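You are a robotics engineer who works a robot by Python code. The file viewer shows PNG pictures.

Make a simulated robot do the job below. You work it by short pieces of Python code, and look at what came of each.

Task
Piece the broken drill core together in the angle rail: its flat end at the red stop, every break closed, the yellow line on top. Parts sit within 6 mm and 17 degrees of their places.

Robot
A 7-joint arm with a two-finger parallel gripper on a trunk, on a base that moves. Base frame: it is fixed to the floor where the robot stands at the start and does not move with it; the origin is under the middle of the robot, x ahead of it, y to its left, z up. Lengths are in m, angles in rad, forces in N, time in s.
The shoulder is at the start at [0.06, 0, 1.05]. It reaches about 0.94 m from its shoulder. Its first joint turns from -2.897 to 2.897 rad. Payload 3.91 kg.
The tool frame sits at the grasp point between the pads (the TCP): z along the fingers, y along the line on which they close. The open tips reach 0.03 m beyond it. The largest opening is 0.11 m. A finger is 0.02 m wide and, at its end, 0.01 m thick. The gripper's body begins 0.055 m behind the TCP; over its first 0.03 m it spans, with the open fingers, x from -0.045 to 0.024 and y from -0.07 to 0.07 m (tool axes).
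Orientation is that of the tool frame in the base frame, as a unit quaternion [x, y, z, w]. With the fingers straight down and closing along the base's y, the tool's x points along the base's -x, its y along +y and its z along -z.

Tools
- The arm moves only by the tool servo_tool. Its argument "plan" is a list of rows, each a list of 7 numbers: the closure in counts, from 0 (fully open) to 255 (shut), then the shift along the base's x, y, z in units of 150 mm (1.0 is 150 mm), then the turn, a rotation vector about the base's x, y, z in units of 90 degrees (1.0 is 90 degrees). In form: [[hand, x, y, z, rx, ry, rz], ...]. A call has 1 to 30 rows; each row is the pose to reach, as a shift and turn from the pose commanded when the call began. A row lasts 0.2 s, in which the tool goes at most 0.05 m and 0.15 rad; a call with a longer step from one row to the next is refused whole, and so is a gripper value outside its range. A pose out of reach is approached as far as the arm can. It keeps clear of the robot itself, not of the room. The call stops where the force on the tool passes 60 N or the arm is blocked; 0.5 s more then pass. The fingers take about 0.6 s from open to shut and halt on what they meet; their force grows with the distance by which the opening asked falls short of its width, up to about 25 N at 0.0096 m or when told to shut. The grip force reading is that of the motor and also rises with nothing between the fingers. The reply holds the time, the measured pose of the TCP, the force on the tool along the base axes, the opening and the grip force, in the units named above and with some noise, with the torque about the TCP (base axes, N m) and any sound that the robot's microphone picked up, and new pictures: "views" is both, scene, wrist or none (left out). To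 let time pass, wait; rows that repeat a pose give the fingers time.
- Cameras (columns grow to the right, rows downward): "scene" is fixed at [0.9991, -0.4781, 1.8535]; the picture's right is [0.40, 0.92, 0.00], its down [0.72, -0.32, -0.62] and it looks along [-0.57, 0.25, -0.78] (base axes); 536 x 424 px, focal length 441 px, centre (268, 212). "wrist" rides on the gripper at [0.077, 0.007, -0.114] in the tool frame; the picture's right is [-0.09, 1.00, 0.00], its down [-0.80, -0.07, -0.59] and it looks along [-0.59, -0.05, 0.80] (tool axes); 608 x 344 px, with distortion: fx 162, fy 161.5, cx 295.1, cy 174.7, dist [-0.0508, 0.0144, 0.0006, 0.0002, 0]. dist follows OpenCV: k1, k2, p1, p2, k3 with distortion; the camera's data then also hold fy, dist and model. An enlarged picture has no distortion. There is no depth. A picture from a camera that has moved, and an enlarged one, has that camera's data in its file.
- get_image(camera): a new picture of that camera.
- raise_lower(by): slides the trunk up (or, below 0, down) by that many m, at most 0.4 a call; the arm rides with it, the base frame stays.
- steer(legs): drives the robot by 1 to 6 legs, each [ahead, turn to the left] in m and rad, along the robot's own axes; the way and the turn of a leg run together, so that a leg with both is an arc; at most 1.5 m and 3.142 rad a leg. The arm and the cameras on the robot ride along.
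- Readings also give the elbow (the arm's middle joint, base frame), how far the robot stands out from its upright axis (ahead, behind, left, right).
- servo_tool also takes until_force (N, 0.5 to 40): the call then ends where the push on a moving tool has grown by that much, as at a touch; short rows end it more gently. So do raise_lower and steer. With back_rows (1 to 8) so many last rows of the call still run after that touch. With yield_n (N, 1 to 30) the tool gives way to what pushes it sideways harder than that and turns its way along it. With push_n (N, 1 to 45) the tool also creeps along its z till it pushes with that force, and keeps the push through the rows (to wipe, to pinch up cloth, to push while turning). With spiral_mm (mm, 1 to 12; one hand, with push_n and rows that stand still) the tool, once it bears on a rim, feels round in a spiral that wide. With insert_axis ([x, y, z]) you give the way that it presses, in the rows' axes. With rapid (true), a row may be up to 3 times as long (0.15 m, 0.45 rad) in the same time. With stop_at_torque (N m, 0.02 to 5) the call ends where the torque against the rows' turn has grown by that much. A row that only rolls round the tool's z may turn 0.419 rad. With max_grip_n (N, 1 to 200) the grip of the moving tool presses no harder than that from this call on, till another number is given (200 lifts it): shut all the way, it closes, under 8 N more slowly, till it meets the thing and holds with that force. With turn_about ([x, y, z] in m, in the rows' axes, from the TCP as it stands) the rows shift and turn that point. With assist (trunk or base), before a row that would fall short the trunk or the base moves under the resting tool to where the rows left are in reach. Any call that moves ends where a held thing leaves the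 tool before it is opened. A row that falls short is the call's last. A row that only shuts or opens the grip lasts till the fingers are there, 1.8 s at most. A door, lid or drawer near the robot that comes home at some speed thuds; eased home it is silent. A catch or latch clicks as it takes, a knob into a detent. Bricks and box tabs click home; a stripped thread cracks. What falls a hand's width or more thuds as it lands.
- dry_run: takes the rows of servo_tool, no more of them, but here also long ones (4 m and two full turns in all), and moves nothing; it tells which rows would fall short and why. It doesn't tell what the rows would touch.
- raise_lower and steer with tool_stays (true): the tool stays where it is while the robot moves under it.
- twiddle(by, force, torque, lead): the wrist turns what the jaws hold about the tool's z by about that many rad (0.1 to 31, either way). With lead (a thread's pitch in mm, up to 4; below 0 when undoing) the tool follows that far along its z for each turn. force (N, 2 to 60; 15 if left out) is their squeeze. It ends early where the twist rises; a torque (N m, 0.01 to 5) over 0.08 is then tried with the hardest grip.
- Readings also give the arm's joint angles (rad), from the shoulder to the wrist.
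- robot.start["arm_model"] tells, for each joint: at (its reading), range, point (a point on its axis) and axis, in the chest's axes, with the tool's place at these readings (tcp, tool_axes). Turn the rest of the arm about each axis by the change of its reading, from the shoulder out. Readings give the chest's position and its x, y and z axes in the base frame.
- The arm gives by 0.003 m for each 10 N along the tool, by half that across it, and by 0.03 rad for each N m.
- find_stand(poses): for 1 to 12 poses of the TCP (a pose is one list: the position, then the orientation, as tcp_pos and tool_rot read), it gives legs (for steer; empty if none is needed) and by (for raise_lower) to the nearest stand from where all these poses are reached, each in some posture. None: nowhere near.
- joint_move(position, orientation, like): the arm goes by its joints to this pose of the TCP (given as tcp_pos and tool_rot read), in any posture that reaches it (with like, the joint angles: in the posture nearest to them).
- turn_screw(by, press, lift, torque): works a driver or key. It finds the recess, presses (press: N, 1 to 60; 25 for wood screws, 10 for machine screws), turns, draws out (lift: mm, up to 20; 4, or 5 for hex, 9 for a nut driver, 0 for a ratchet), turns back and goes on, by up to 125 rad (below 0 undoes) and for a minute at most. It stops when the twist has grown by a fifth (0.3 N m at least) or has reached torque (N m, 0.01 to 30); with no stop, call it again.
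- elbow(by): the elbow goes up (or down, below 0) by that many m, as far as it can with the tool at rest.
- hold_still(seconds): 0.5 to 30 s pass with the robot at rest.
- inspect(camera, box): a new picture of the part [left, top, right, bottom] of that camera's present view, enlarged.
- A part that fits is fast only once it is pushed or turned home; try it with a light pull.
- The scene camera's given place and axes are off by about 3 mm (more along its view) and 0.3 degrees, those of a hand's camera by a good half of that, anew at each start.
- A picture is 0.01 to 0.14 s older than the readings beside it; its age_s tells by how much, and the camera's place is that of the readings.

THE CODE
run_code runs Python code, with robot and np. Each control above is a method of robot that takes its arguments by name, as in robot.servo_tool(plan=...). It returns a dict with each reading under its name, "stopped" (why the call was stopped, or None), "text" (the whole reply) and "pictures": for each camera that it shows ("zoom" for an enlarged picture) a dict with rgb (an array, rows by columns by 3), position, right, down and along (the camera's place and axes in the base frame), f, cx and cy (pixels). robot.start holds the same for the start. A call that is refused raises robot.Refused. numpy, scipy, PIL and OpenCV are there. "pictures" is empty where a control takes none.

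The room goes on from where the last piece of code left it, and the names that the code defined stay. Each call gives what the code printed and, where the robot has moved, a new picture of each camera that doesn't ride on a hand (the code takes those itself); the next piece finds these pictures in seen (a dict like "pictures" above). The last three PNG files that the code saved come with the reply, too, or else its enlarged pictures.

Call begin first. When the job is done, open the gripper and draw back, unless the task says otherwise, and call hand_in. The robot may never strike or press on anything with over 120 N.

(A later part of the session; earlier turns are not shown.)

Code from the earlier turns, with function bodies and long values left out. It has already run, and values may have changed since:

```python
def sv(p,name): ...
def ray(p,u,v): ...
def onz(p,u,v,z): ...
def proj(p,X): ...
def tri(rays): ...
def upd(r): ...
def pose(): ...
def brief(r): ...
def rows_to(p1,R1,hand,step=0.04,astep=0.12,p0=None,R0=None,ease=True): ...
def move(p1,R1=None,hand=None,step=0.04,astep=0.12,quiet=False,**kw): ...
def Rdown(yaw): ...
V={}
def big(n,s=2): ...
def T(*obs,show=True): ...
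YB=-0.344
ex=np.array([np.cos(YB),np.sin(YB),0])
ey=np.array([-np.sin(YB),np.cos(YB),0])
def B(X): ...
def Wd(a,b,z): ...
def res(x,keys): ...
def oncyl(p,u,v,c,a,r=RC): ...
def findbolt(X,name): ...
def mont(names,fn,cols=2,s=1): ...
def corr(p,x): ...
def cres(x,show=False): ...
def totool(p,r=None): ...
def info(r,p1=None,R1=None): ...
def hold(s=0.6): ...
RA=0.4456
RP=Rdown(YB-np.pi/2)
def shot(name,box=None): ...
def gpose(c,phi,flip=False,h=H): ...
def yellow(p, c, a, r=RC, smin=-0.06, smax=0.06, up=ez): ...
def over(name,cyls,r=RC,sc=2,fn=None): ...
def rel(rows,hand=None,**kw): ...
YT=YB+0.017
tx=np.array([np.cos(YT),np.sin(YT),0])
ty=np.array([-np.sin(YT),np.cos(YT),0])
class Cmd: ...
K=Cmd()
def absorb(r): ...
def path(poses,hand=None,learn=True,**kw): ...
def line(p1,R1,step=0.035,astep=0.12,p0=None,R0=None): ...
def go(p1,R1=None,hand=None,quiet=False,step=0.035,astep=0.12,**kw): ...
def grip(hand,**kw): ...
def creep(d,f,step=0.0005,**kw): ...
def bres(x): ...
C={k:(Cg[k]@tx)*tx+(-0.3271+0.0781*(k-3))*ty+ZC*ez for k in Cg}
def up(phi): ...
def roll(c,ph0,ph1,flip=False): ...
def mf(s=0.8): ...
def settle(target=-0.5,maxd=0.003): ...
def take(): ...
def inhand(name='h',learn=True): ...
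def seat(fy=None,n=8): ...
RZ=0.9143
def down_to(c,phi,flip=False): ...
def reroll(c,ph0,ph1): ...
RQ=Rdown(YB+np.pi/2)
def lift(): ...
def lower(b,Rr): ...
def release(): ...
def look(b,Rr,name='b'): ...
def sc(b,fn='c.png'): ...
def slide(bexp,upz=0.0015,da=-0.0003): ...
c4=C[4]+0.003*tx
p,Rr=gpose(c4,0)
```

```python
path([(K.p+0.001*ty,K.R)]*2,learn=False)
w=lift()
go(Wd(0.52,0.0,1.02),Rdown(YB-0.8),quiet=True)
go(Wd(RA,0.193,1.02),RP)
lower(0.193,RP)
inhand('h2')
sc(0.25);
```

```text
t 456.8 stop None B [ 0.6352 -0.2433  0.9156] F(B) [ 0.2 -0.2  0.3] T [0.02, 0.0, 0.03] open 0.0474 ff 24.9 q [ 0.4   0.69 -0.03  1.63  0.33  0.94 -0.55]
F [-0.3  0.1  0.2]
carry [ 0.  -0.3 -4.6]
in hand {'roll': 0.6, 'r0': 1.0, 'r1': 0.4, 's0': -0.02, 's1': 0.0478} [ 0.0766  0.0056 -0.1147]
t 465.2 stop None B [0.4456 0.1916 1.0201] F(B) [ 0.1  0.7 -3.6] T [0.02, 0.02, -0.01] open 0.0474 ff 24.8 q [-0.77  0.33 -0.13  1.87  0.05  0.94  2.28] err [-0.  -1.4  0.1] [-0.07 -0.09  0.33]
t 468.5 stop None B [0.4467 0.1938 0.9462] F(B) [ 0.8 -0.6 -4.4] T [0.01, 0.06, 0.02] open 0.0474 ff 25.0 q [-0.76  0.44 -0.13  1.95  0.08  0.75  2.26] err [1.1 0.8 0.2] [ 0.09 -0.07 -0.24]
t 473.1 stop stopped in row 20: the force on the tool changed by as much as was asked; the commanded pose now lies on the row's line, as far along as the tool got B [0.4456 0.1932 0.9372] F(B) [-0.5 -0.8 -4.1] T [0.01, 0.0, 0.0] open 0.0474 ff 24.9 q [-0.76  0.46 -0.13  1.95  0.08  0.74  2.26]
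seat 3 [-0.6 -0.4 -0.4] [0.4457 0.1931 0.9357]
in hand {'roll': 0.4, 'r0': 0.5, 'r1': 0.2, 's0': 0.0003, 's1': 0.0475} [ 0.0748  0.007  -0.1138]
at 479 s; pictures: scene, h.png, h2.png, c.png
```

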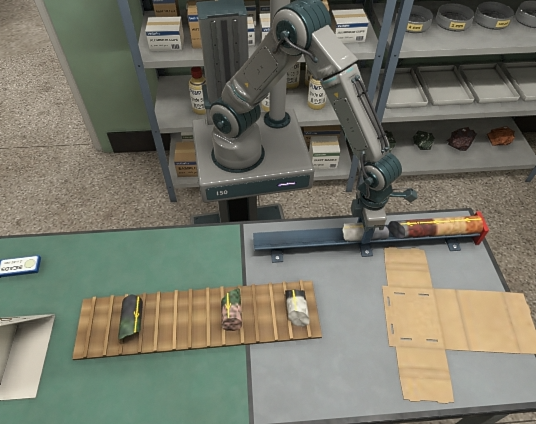

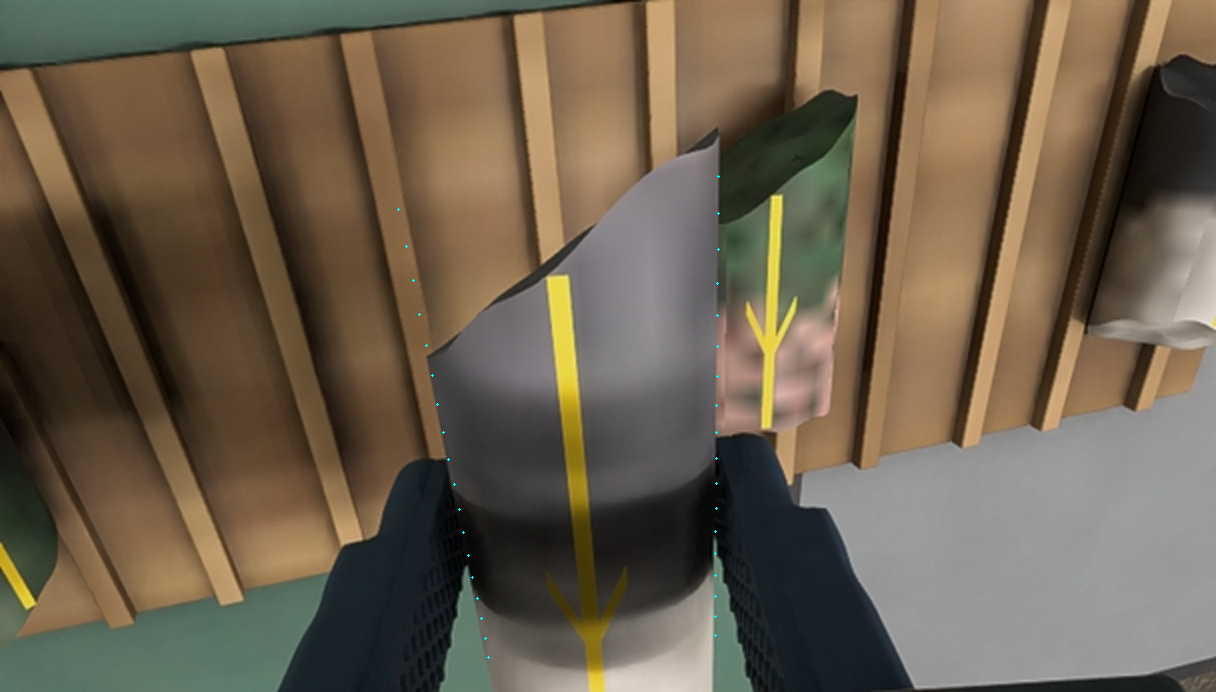

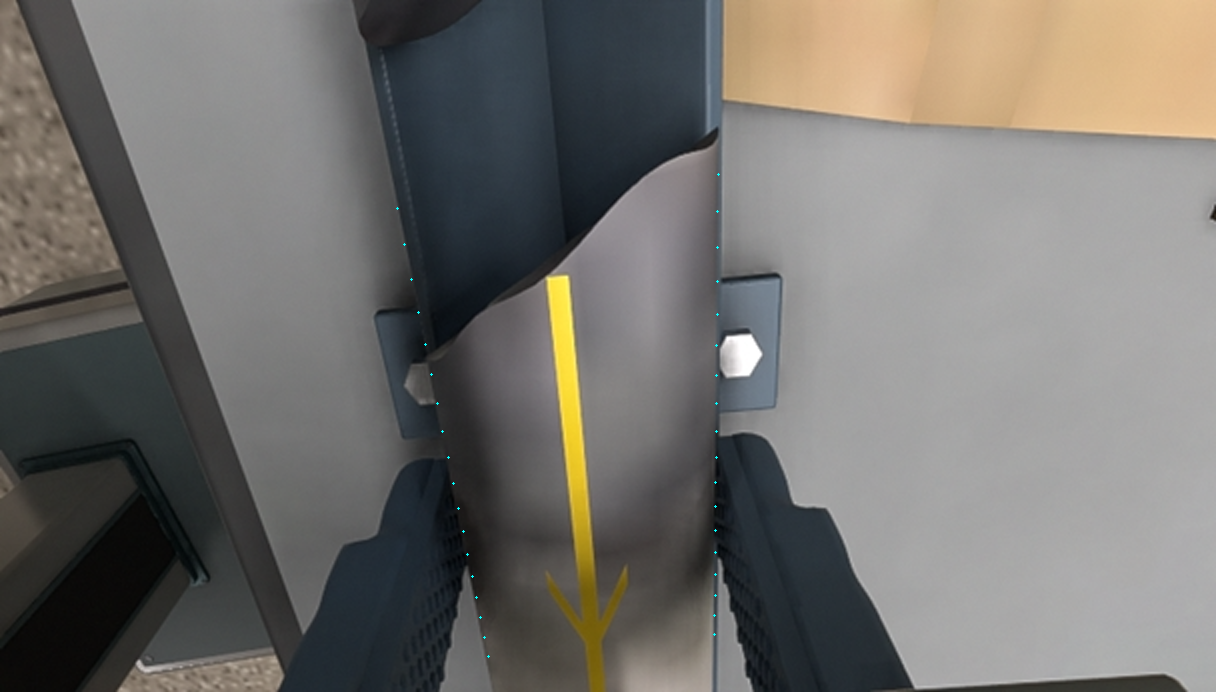

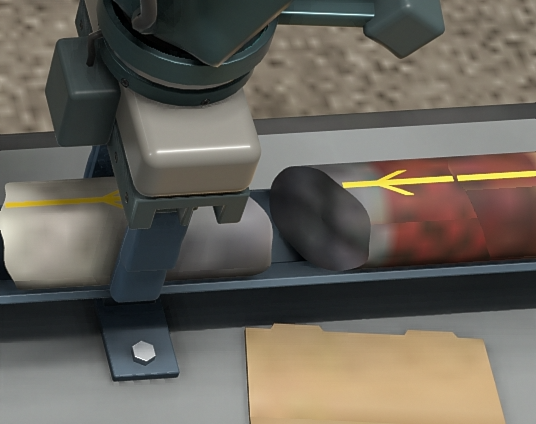

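```python
slide(0.237,upz=0.002,da=0)
seat(fy=4)
inhand('h2')
sc(0.25);
```

```text
t 483.3 stop None B [0.4442 0.2316 0.9384] F(B) [ 0.2  0.1 -3.9] T [0.04, -0.01, 0.01] open 0.0474 ff 24.9 q [-0.81  0.51 -0.12  1.86  0.08  0.78  2.32]
seat 5 [ 0.6 -0.8  0.4] [0.4464 0.231  0.9357]
t 496.0 stop stopped in row 16: the force on the tool changed by as much as was asked; the commanded pose now lies on the row's line, as far along as the tool got B [0.4454 0.236  0.938 ] F(B) [-1.  -1.1 -2.9] T [0.0, 0.0, 0.03] open 0.0474 ff 24.8 q [-0.81  0.52 -0.12  1.84  0.09  0.78  2.32]
slid to [0.4464 0.236  0.9364] expected 0.237 [-0.7 -0.8 -2.9]
seat 3 [-0.7 -3.   0.4] [0.4462 0.2368 0.9359]
in hand {'roll': 0.5, 'r0': 0.5, 'r1': 1.1, 's0': 0.0025, 's1': 0.07} [ 0.0764  0.0056 -0.1139]
at 502 s; pictures: scene, h2.png, c.png
```

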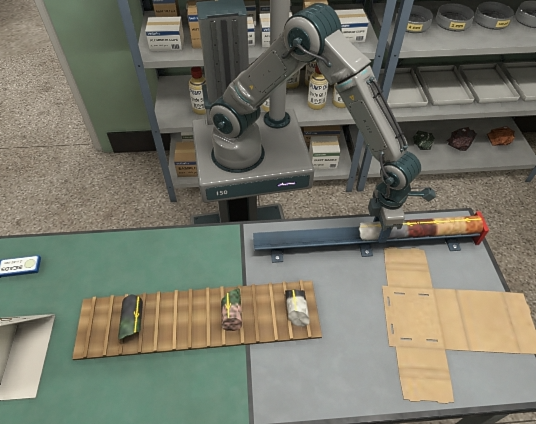

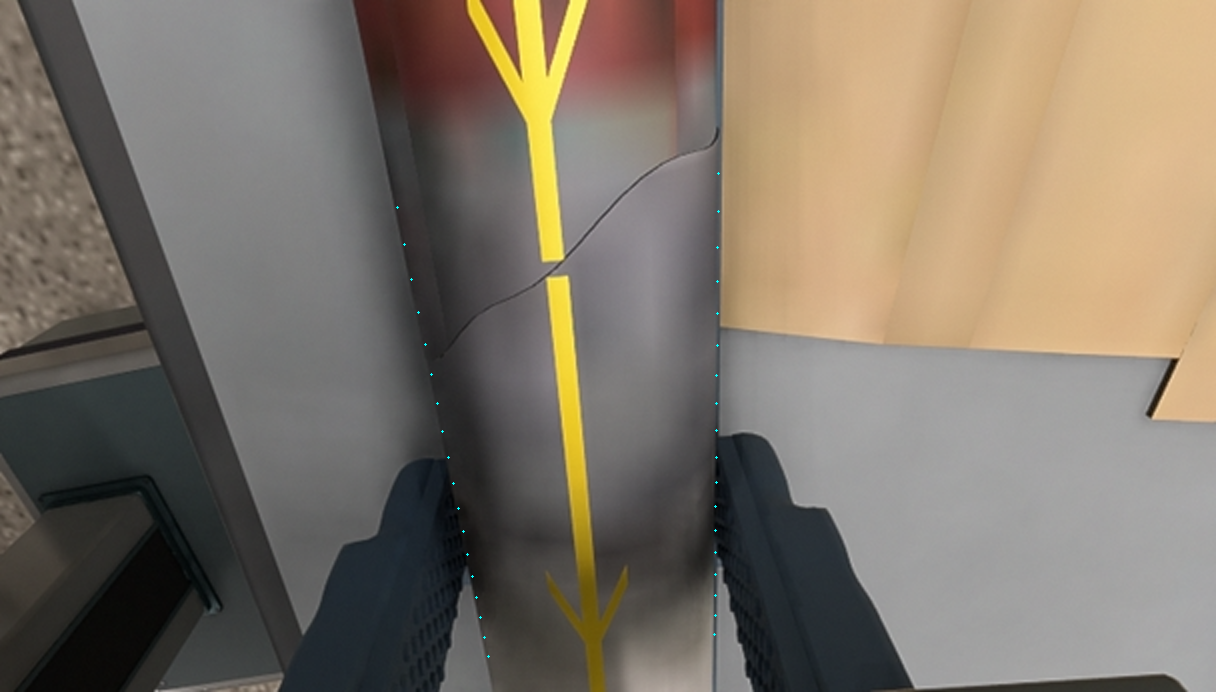

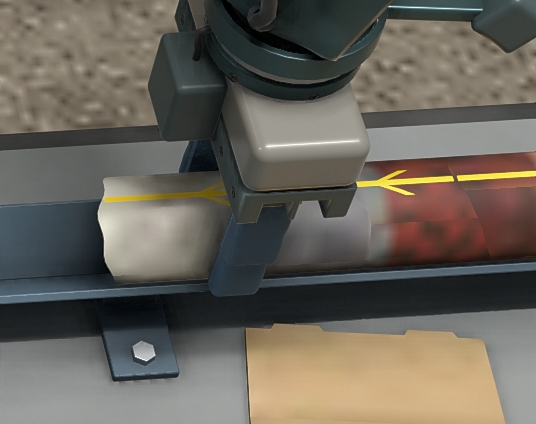

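```python
release()
look(0.215,RP)
print(yellow(V['b'],Wd(0.4458,0.22,RZ),ey))
go(Wd(0.52,0.10,1.03),Rdown(YB-0.8),quiet=True)
c7=C[7]-0.002*tx
go(c7+[0,0,0.125],Rdown(YT),quiet=True)
down_to(c7,-15)
shot('g2',[200,60,400,190]);print(yellow(V['g2'],C[7],tx));big('g2')
```

```text
t 504.1 stop None B [0.4454 0.2362 0.9378] F(B) [-0.  -0.1 -0.2] T [0.0, 0.0, -0.01] open 0.0576 ff 0.0 q [-0.81  0.52 -0.12  1.84  0.09  0.78  2.32]
{'roll': 2.1, 'r0': 2.1, 'r1': 2.2, 's0': -0.04, 's1': 0.009}
t 518.6 stop None B [ 0.6303 -0.0092  0.9159] F(B) [-0.4 -0.4  0.4] T [-0.01, 0.0, 0.04] open 0.0576 ff 0.0 q [ 0.1   0.64  0.15  1.74  0.25  0.75 -0.06] err [ 0.2  0.8 -0.1] [ 0.04 -0.07 -0.08]
{'roll': -15.9, 'r0': -15.9, 'r1': -16.0, 's0': -0.0277, 's1': 0.022}
at 519 s; pictures: scene, b.png, g2.png
```

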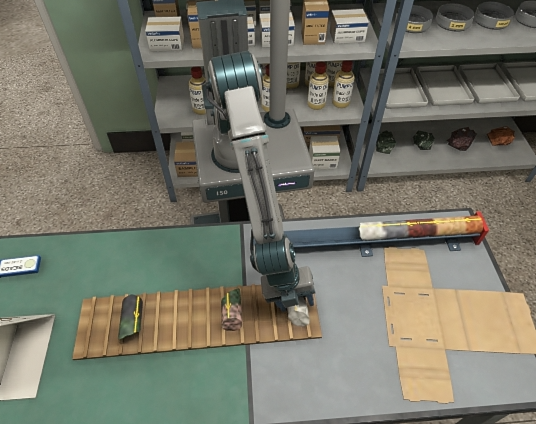

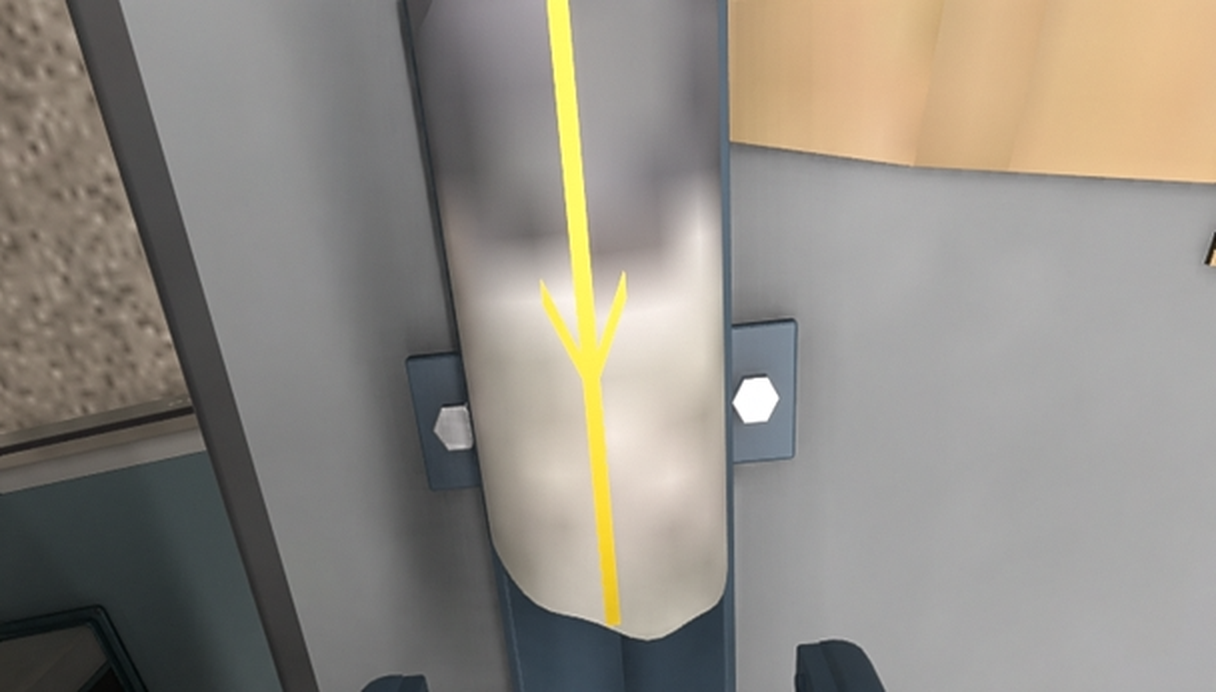

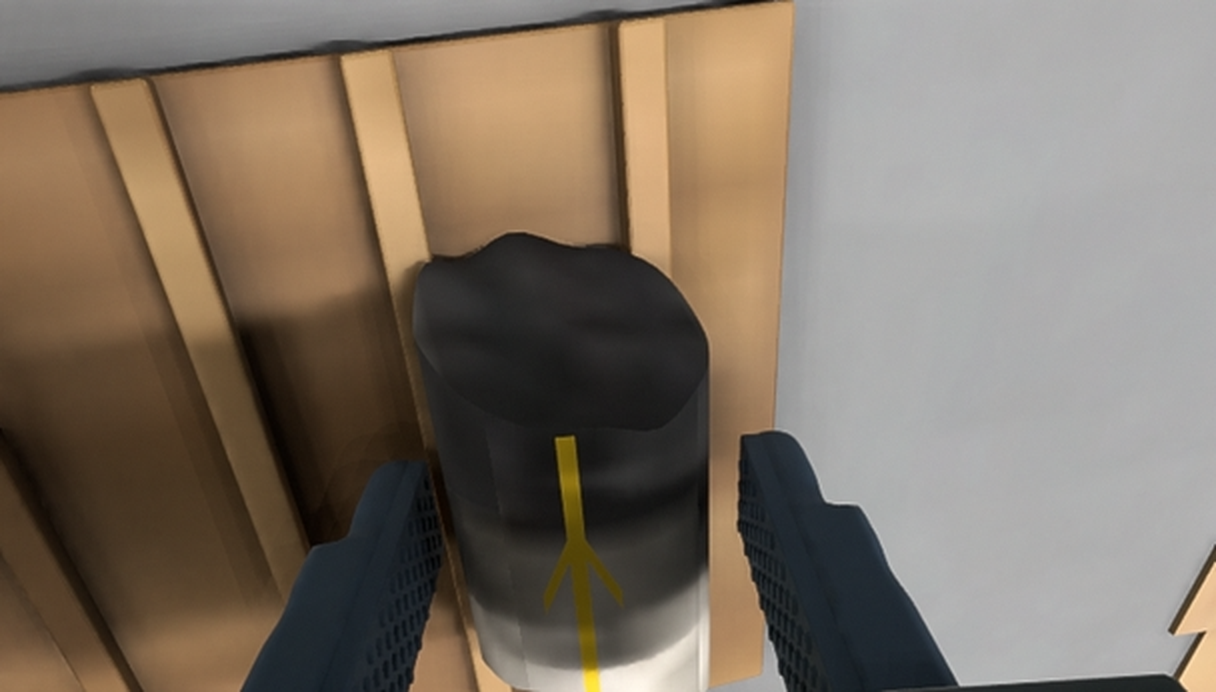

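```python
path([(K.p-0.0009*ty,K.R)]*2,learn=False)
w=lift()
go(Wd(0.54,0.05,1.02),Rdown(YB+0.7),quiet=True)
go(Wd(RA,0.106,1.02),RQ)
lower(0.106,RQ)
sc(0.15,'c0.png')
slide(0.151,upz=0.002,da=0)
seat(fy=4)
sc(0.15);
```

```text
t 522.0 stop None B [ 0.6296 -0.0096  0.9147] F(B) [-0.5 -0.1 -0.1] T [0.0, -0.01, 0.01] open 0.0473 ff 24.2 q [ 0.1   0.64  0.15  1.74  0.25  0.75 -0.06]
F [-0.1 -0.1  0.3]
carry [-0.3 -0.3 -3. ]
in hand {'roll': 0.7, 'r0': 0.9, 'r1': 0.7, 's0': -0.02, 's1': 0.0193} [ 0.0785  0.006  -0.1151]
t 530.8 stop None B [0.4455 0.1062 1.0186] F(B) [-0.7  0.1 -3.3] T [0.03, 0.02, 0.04] open 0.0473 ff 24.5 q [-0.11  0.23  0.44  2.05 -0.12  0.89 -0.85] err [-0.1  0.2 -1.4] [0.23 0.12 0.17]
t 534.4 stop None B [0.4454 0.1079 0.9457] F(B) [-0.6  0.3 -2.2] T [-0.03, 0.01, 0.02] open 0.0473 ff 24.8 q [-0.15  0.36  0.4   2.13 -0.21  0.69 -0.77] err [-0.2  1.9 -0.3] [0.23 0.12 0.08]
t 539.0 stop stopped in row 20: the force on the tool changed by as much as was asked; the commanded pose now lies on the row's line, as far along as the tool got B [0.4459 0.1051 0.9368] F(B) [-0.7 -0.6 -2.3] T [0.03, -0.03, 0.01] open 0.0473 ff 24.6 q [-0.16  0.38  0.39  2.14 -0.22  0.67 -0.76]
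seat 4 [ 0.3 -0.9  0.1] [0.4461 0.1062 0.9353]
t 550.7 stop None B [0.4466 0.1447 0.9379] F(B) [-0.3 -0.  -4.3] T [0.02, -0.02, 0.02] open 0.0473 ff 24.3 q [-0.24  0.42  0.39  2.06 -0.24  0.7  -0.68]
seat 4 [ 0.1 -0.5  0.6] [0.4467 0.145  0.9353]
t 562.6 stop stopped in row 20: the force on the tool changed by as much as was asked; the commanded pose now lies on the row's line, as far along as the tool got B [0.4459 0.151  0.9364] F(B) [-0.3 -2.  -3. ] T [0.03, 0.02, 0.02] open 0.0473 ff 24.5 q [-0.26  0.43  0.39  2.05 -0.25  0.71 -0.66]
slid to [0.4467 0.151  0.936 ] expected 0.151 [-0.4 -1.8 -3. ]
seat 6 [ 0.2 -3.2  0.5] [0.4461 0.1518 0.9355]
at 573 s; pictures: scene, h.png, c0.png, c.png
```

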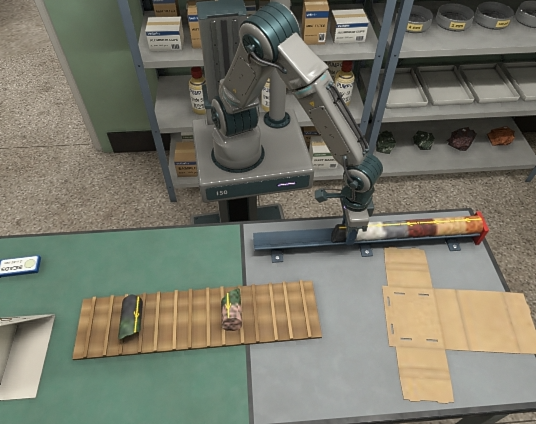

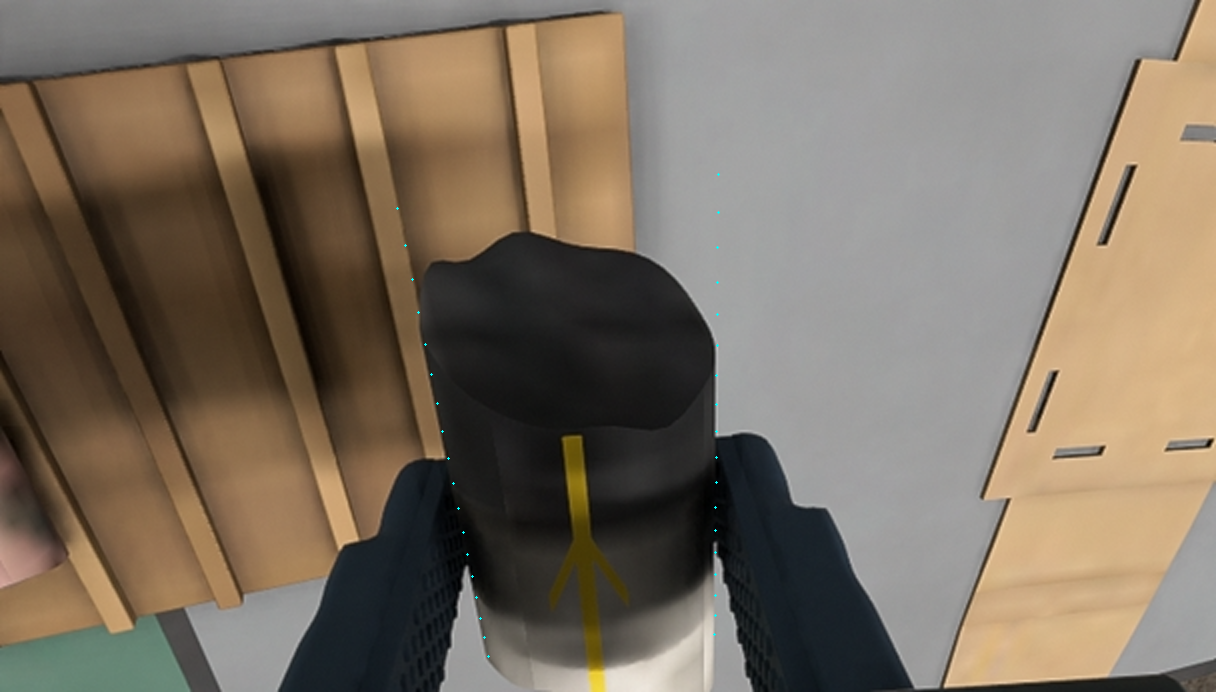

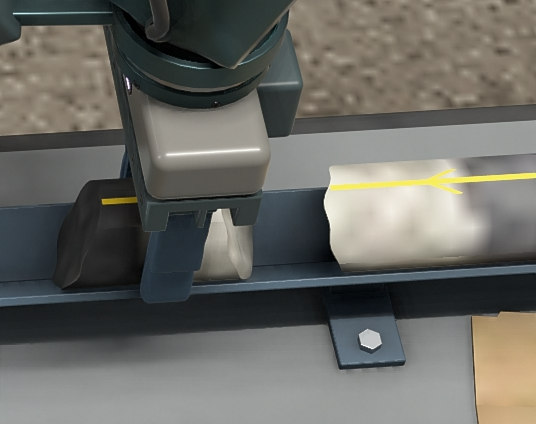

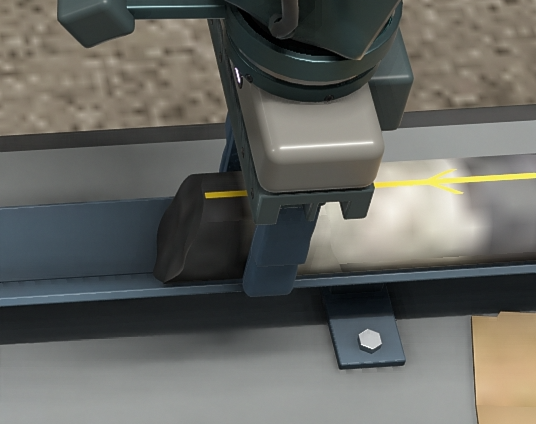

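```python
release()
look(0.16,RQ)
print(yellow(V['b'],Wd(0.4458,0.16,RZ),ey))
go(Wd(0.52,0.0,1.03),Rdown(YB+0.7),quiet=True)
c2=C[2]+0.007*tx
go(Wd(0.60,-0.25,1.03),Rdown(YT),quiet=True)
go(c2+[0,0,0.125],Rdown(YT),quiet=True)
reroll(c2,15,-15)
p,Rr=gpose(c2,0);go(p+[0,0,0.06],Rr,quiet=True)
down_to(c2,15)
shot('g2',[200,60,400,190]);print(yellow(V['g2'],C[2],tx))
mont(['g0','g1','g2'],'m.png')
```

```text
t 574.8 stop None B [0.4459 0.1513 0.9362] F(B) [-0.1 -0.5 -0.3] T [0.01, -0.04, 0.02] open 0.0573 ff 0.1 q [-0.26  0.44  0.39  2.05 -0.25  0.71 -0.66]
{'roll': 1.0, 'r0': 0.9, 'r1': 1.0, 's0': -0.0337, 's1': 0.0495}
t 590.9 stop None B [ 0.6379 -0.388   0.9162] F(B) [-0.3 -0.7  0.2] T [0.03, -0.03, 0.01] open 0.0573 ff 0.0 q [ 0.33  0.73 -0.22  1.57 -0.13  0.76 -0.3 ] err [-1.   0.5  0.2] [ 0.26 -0.21  0.09]
t 593.2 stop None B [ 0.6381 -0.3881  0.9161] F(B) [-0.1 -0.4  0.1] T [-0.02, 0.02, 0.02] open 0.0471 ff 24.5 q [ 0.33  0.73 -0.22  1.57 -0.13  0.76 -0.3 ]
F [-0.2 -0.2  0.8]
lifted [ 0.1 -0.3 -3.5]
t 598.6 stop None B [ 0.6408 -0.4007  0.9228] F(B) [ 0.2 -0.1 -3.7] T [0.0, -0.02, -0.01] open 0.0471 ff 24.7 q [ 0.69  0.84  0.06  1.31  0.19  1.14 -0.66] err [ 1.7 -0.3 -0.2] [-0.21 -0.05  0.28]
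t 602.7 stop stopped in row 18: the force on the tool changed by as much as was asked; the commanded pose now lies on the row's line, as far along as the tool got B [ 0.6391 -0.3998  0.9165] F(B) [-0.6  0.1 -2.7] T [0.01, -0.02, -0.03] open 0.0471 ff 24.6 q [ 0.69  0.85  0.06  1.31  0.2   1.13 -0.66] err [-0.   0.6  0.5] [-0.32 -0.05  0.17]
settled [1.8 0.1 0. ] down 0.5 [ 0.6393 -0.4004  0.916 ]
t 616.2 stop None B [ 0.6386 -0.3873  0.9145] F(B) [-0.3 -0.2 -0.3] T [-0.01, -0.01, -0.01] open 0.0571 ff 0.0 q [ 0.36  0.73 -0.18  1.56 -0.18  0.76 -0.28] err [-0.2  1.1 -1.5] [-0.14 -0.05  0.05]
{'roll': 14.1, 'r0': 14.1, 'r1': 14.4, 's0': -0.041, 's1': 0.0318}
at 616 s; pictures: scene, b.png, m.png
```

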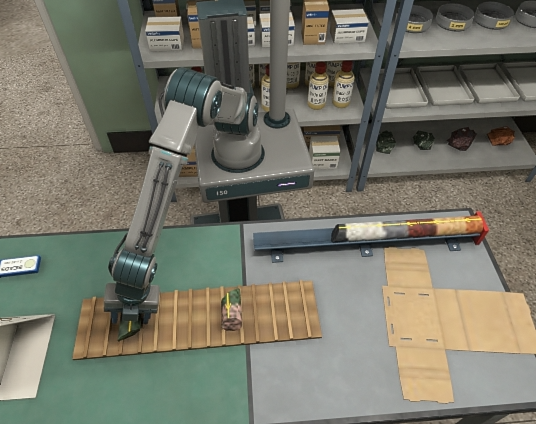

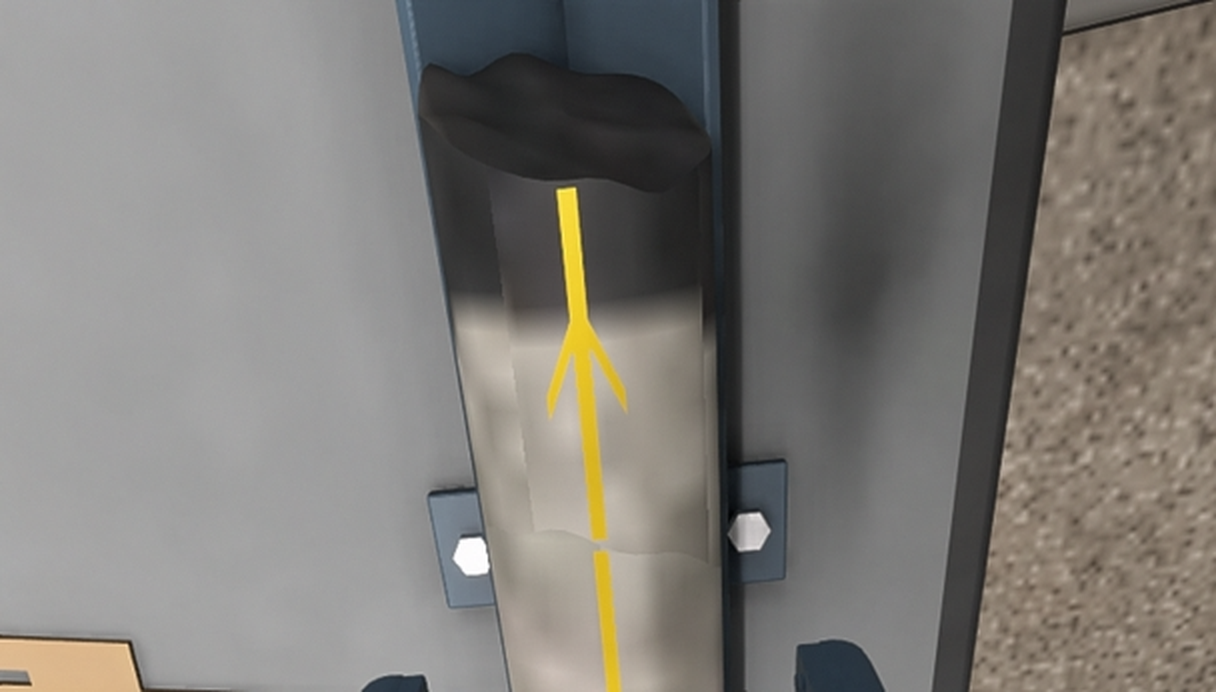

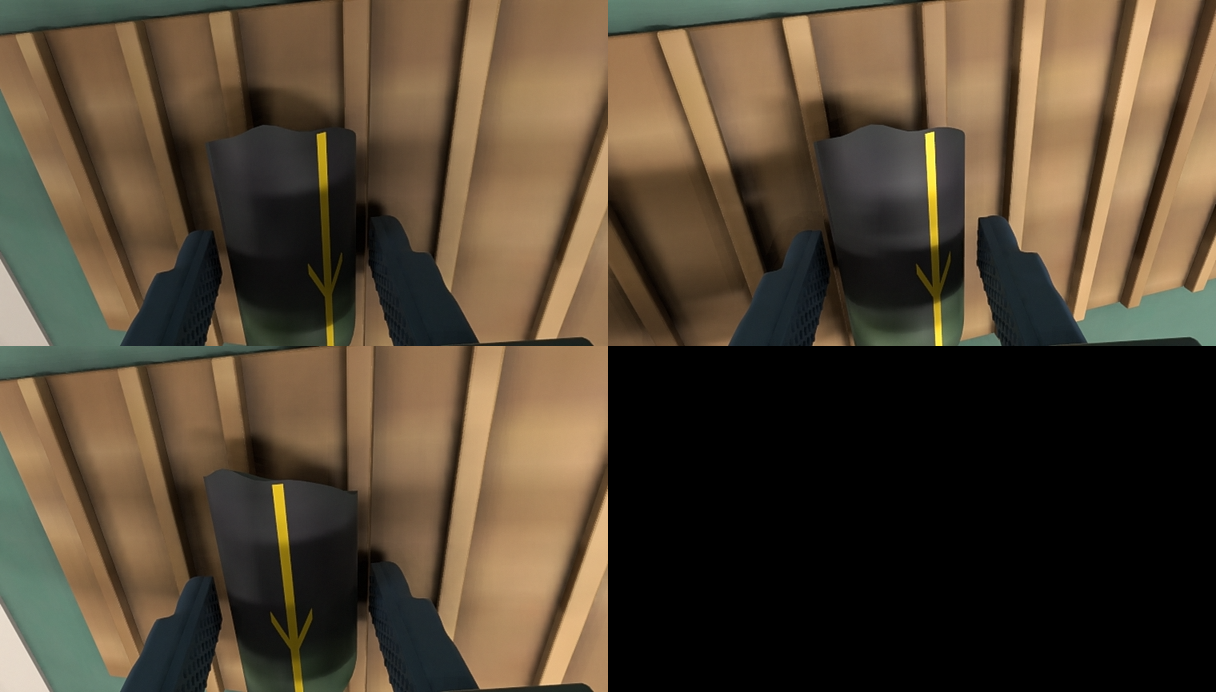

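```python
w=lift()
go(Wd(0.56,-0.15,1.02),Rdown(YB-0.6),quiet=True)
go(Wd(RA,0.036,1.02),RP)
lower(0.036,RP)
inhand('h2')
slide(0.0765,upz=0.002,da=0)
seat(fy=4)
inhand('h3')
sc(0.09);
```

```text
t 618.5 stop None B [ 0.6386 -0.3873  0.9143] F(B) [-0.2 -0.   0.2] T [-0.02, -0.01, 0.01] open 0.0473 ff 25.1 q [ 0.36  0.73 -0.18  1.56 -0.18  0.76 -0.28]
F [-0.   0.   0.4]
carry [-0.   0.1 -4. ]
in hand {'roll': 0.9, 'r0': 0.9, 'r1': 1.0, 's0': -0.02, 's1': 0.048} [ 0.076   0.0069 -0.1152]
t 627.3 stop None B [0.4461 0.0365 1.0206] F(B) [-0.   0.3 -3.7] T [0.0, 0.0, -0.03] open 0.0473 ff 24.2 q [-0.46  0.13 -0.12  2.16  0.02  0.86  2.  ] err [0.5 0.5 0.6] [ 0.07  0.09 -0.08]
t 630.9 stop None B [0.4458 0.0379 0.9456] F(B) [-1.4 -0.4 -3.6] T [0.04, -0.02, -0.01] open 0.0473 ff 24.3 q [-0.44  0.27 -0.11  2.24  0.05  0.64  1.97] err [ 0.2  1.9 -0.4] [-0.03  0.16  0.17]
t 635.4 stop stopped in row 20: the force on the tool changed by as much as was asked; the commanded pose now lies on the row's line, as far along as the tool got B [0.4457 0.0372 0.9372] F(B) [ 0.2 -0.7 -3. ] T [-0.01, 0.0, -0.04] open 0.0473 ff 24.1 q [-0.44  0.29 -0.11  2.25  0.06  0.61  1.97]
seat 3 [-0.5 -0.2  0.2] [0.4456 0.0362 0.9357]
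in hand {'roll': 0.9, 'r0': 0.7, 'r1': 1.0, 's0': -0.0067, 's1': 0.0475} [ 0.0773  0.0063 -0.1144]
t 645.3 stop None B [0.4459 0.0698 0.9377] F(B) [ 0.4  0.4 -4.9] T [-0.01, -0.02, -0.02] open 0.0473 ff 24.5 q [-0.51  0.32 -0.1   2.2   0.05  0.63  2.05]
seat 7 [ 0.5 -0.7  0.8] [0.4454 0.0705 0.9362]
t 661.7 stop stopped in row 18: the force on the tool changed by as much as was asked; the commanded pose now lies on the row's line, as far along as the tool got B [0.4453 0.0761 0.9382] F(B) [-0.1 -2.  -2.9] T [-0.02, -0.01, 0.04] open 0.0473 ff 25.2 q [-0.52  0.32 -0.1   2.19  0.05  0.63  2.06]
slid to [0.4454 0.0761 0.9369] expected 0.0765 [ 0.1 -2.1 -3.5]
seat 3 [-0.8 -3.4 -0.6] [0.4454 0.0765 0.9354]
in hand {'roll': 0.8, 'r0': 0.6, 'r1': 1.0, 's0': -0.0035, 's1': 0.07} [ 0.077   0.0065 -0.1148]
at 668 s; pictures: scene, h2.png, h3.png, c.png
```

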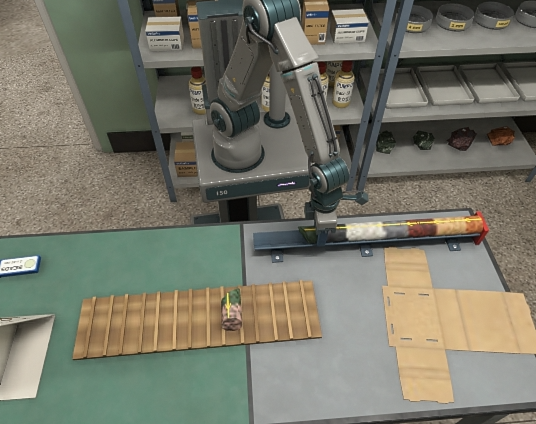

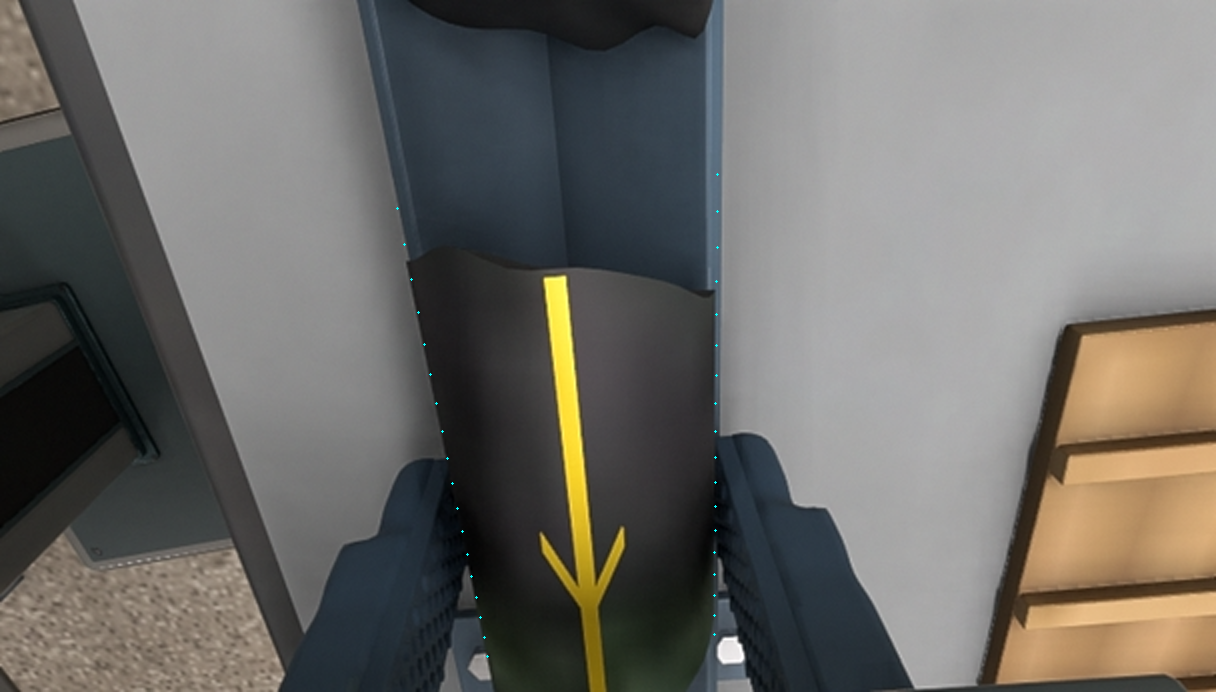

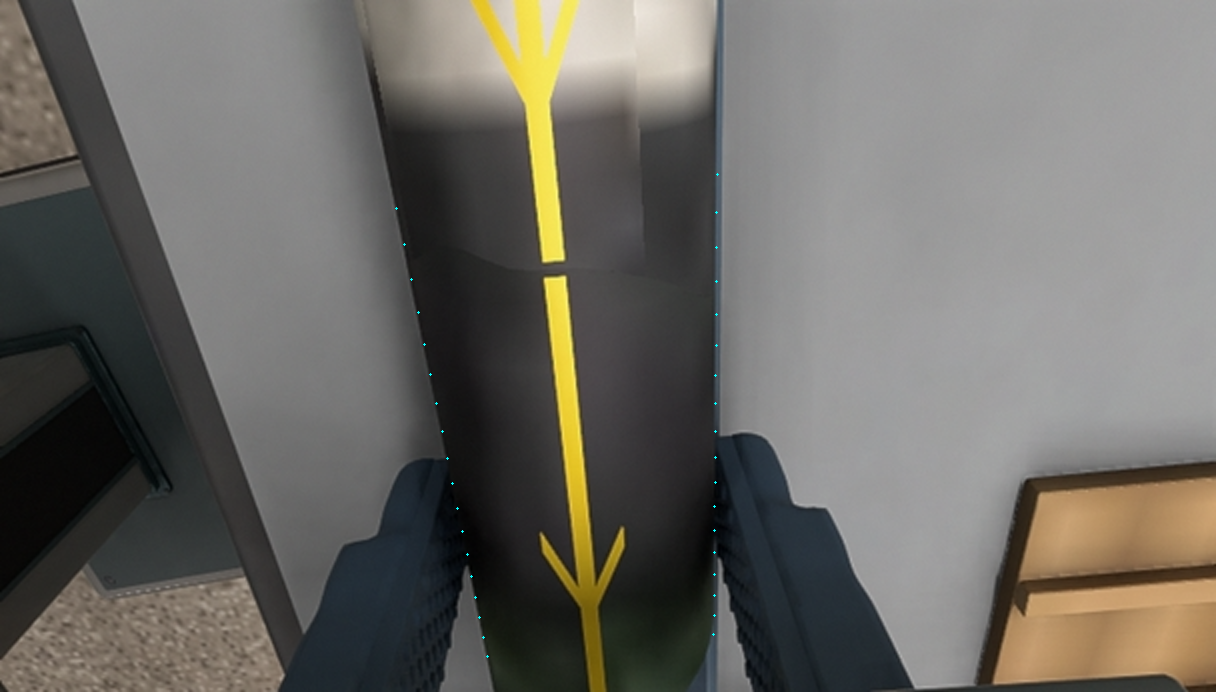

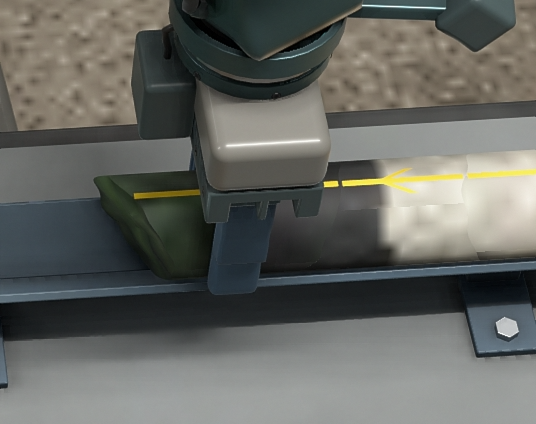

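```python
release()
look(0.06,RP)
print(yellow(V['b'],Wd(0.4458,0.06,RZ),ey))
go(Wd(0.54,-0.08,1.03),Rdown(YB-0.8),quiet=True)
c5=C[5]+0.002*tx
go(c5+[0,0,0.125],Rdown(YT),quiet=True)
down_to(c5,-15)
shot('g2',[200,60,400,190]);print(yellow(V['g2'],C[5],tx));big('g2')
```

```text
t 669.3 stop None B [0.4457 0.0767 0.9367] F(B) [-0.1 -0.5 -0.7] T [0.0, 0.02, -0.01] open 0.057 ff 0.2 q [-0.52  0.32 -0.1   2.19  0.05  0.63  2.06]
{'roll': -0.2, 'r0': -0.3, 'r1': -0.1, 's0': -0.025, 's1': 0.0153}
t 683.1 stop None B [ 0.6345 -0.1654  0.9172] F(B) [-0.7 -0.4 -0.5] T [0.0, 0.04, -0.03] open 0.057 ff 0.0 q [ 0.34  0.65  0.08  1.71  0.28  0.86 -0.38] err [0.4 0.7 1.2] [0.23 0.18 0.06]
{'roll': -16.9, 'r0': -16.9, 'r1': -16.9, 's0': -0.0312, 's1': 0.0255}
at 683 s; pictures: scene, b.png, g2.png
```

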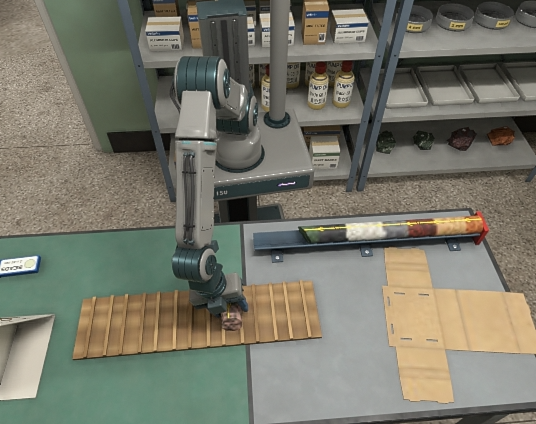

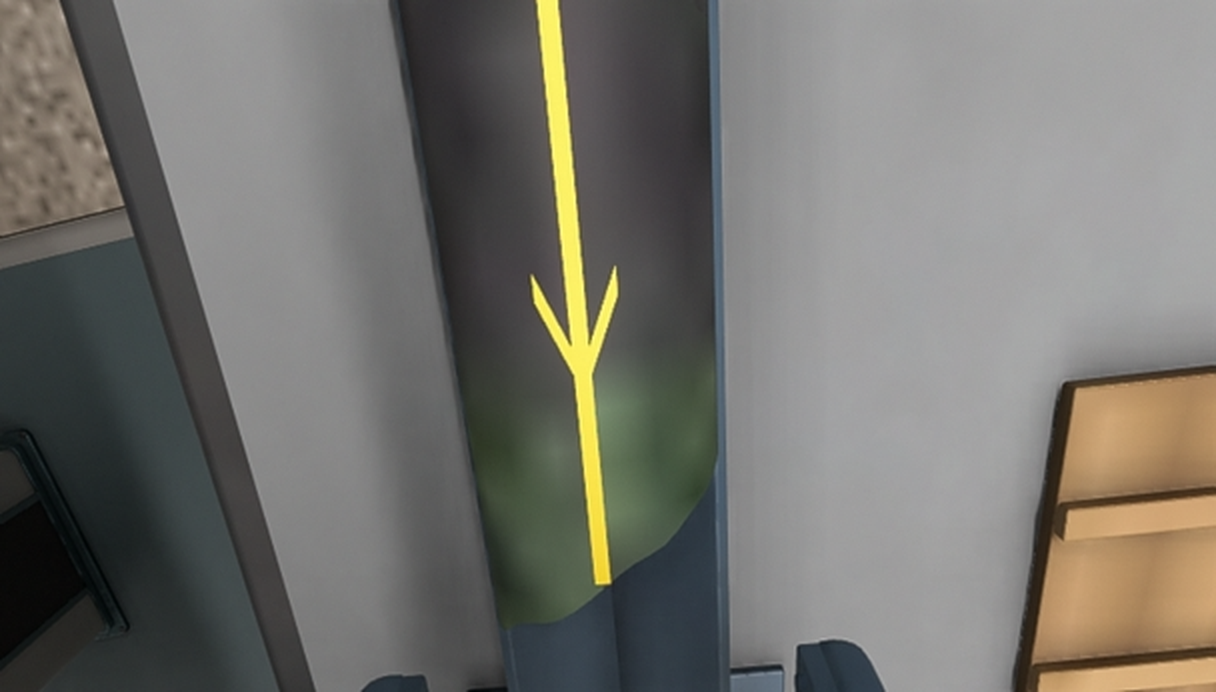

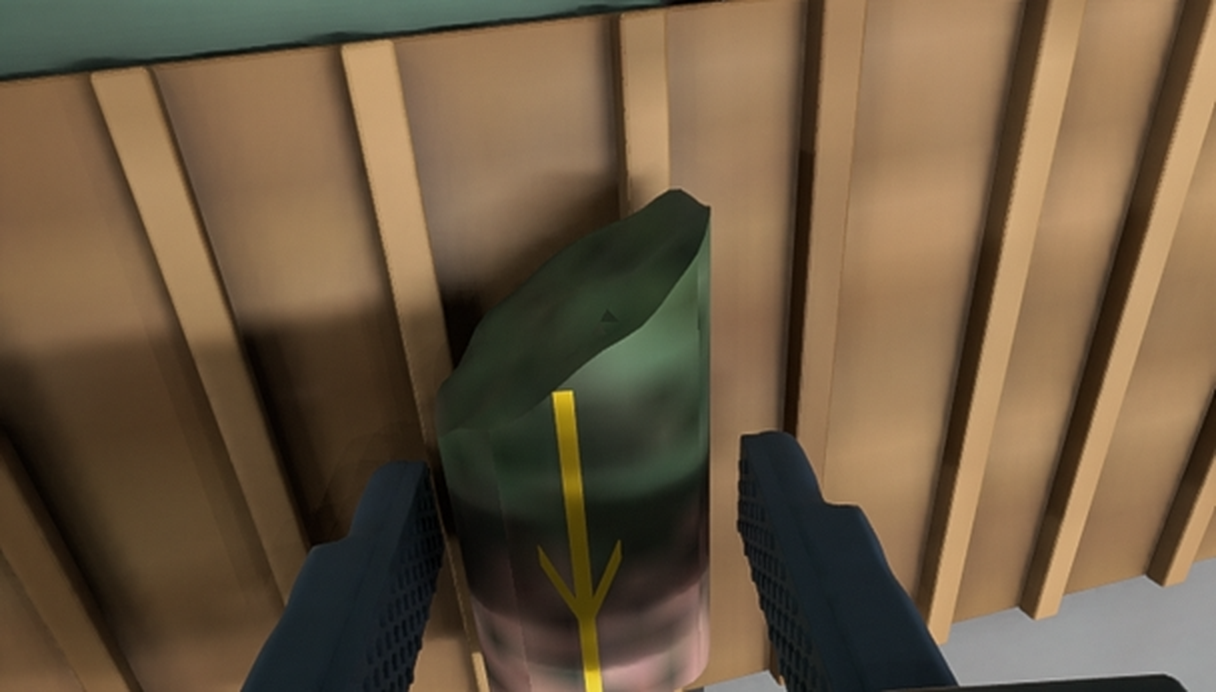

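```python
path([(K.p-0.0008*ty,K.R)]*2,learn=False)
w=lift()
go(Wd(0.54,-0.10,1.02),Rdown(YB-0.7),quiet=True)
go(Wd(RA,-0.043,1.02),RP)
lower(-0.043,RP)
inhand('h2')
slide(0.0003,upz=0.002,da=0)
seat(fy=4)
inhand('h3')
sc(0.02);
```

```text
t 685.9 stop None B [ 0.6344 -0.1656  0.9156] F(B) [-0.3 -0.3  0.2] T [0.0, 0.01, -0.02] open 0.0472 ff 24.1 q [ 0.34  0.65  0.08  1.7   0.28  0.86 -0.38]
F [-0.2  0.   0.3]
carry [ 0.  -0.1 -3.8]
in hand {'roll': 0.1, 'r0': 0.2, 'r1': 0.0, 's0': -0.02, 's1': 0.0328} [ 0.0769  0.0064 -0.1144]
t 694.5 stop None B [ 0.4448 -0.0432  1.019 ] F(B) [-0.2  0.3 -3.5] T [0.02, 0.01, 0.01] open 0.0472 ff 24.1 q [-0.28  0.06 -0.14  2.24  0.01  0.83  1.8 ] err [-0.8 -0.2 -1. ] [-0.07 -0.09  0.08]
t 697.8 stop None B [ 0.4469 -0.0434  0.9457] F(B) [ 0.3 -0.1 -3.4] T [0.01, 0.0, 0.01] open 0.0472 ff 24.4 q [-0.26  0.22 -0.14  2.33  0.05  0.61  1.78] err [ 1.3 -0.4 -0.3] [-0.25  0.04 -0.24]
t 702.3 stop stopped in row 20: the force on the tool changed by as much as was asked; the commanded pose now lies on the row's line, as far along as the tool got B [ 0.4452 -0.0429  0.9389] F(B) [-0.5  0.2 -3.1] T [0.03, 0.0, 0.05] open 0.0472 ff 24.9 q [-0.26  0.23 -0.13  2.33  0.05  0.58  1.77]
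seat 2 [-0.3 -0.4  0.1] [ 0.4458 -0.0431  0.9379]
in hand {'roll': 0.1, 'r0': 0.1, 'r1': 0.1, 's0': -0.02, 's1': 0.0323} [ 0.0769  0.0064 -0.1143]
t 711.0 stop None B [ 0.4462 -0.0061  0.9381] F(B) [-0.6 -0.3 -2.9] T [-0.04, -0.01, 0.06] open 0.0472 ff 24.9 q [-0.35  0.25 -0.11  2.3   0.04  0.59  1.88]
seat 4 [ 0.2 -0.3 -0.4] [ 0.4458 -0.0057  0.9379]
t 723.0 stop stopped in row 20: the force on the tool changed by as much as was asked; the commanded pose now lies on the row's line, as far along as the tool got B [ 0.4464 -0.0003  0.9383] F(B) [-0.4 -2.8 -2.6] T [-0.04, 0.02, 0.08] open 0.0472 ff 24.6 q [-0.36  0.26 -0.11  2.29  0.04  0.6   1.89]
slid to [ 0.4458 -0.0003  0.9386] expected 0.0003 [ 0.1 -2.3 -2.8]
seat 3 [-0.4 -3.9 -0.2] [0.4463 0.0001 0.9381]
in hand {'roll': 0.1, 'r0': 0.0, 'r1': 1.5, 's0': -0.02, 's1': 0.0698} [ 0.0768  0.0067 -0.114 ]
at 729 s; pictures: scene, h2.png, h3.png, c.png
```

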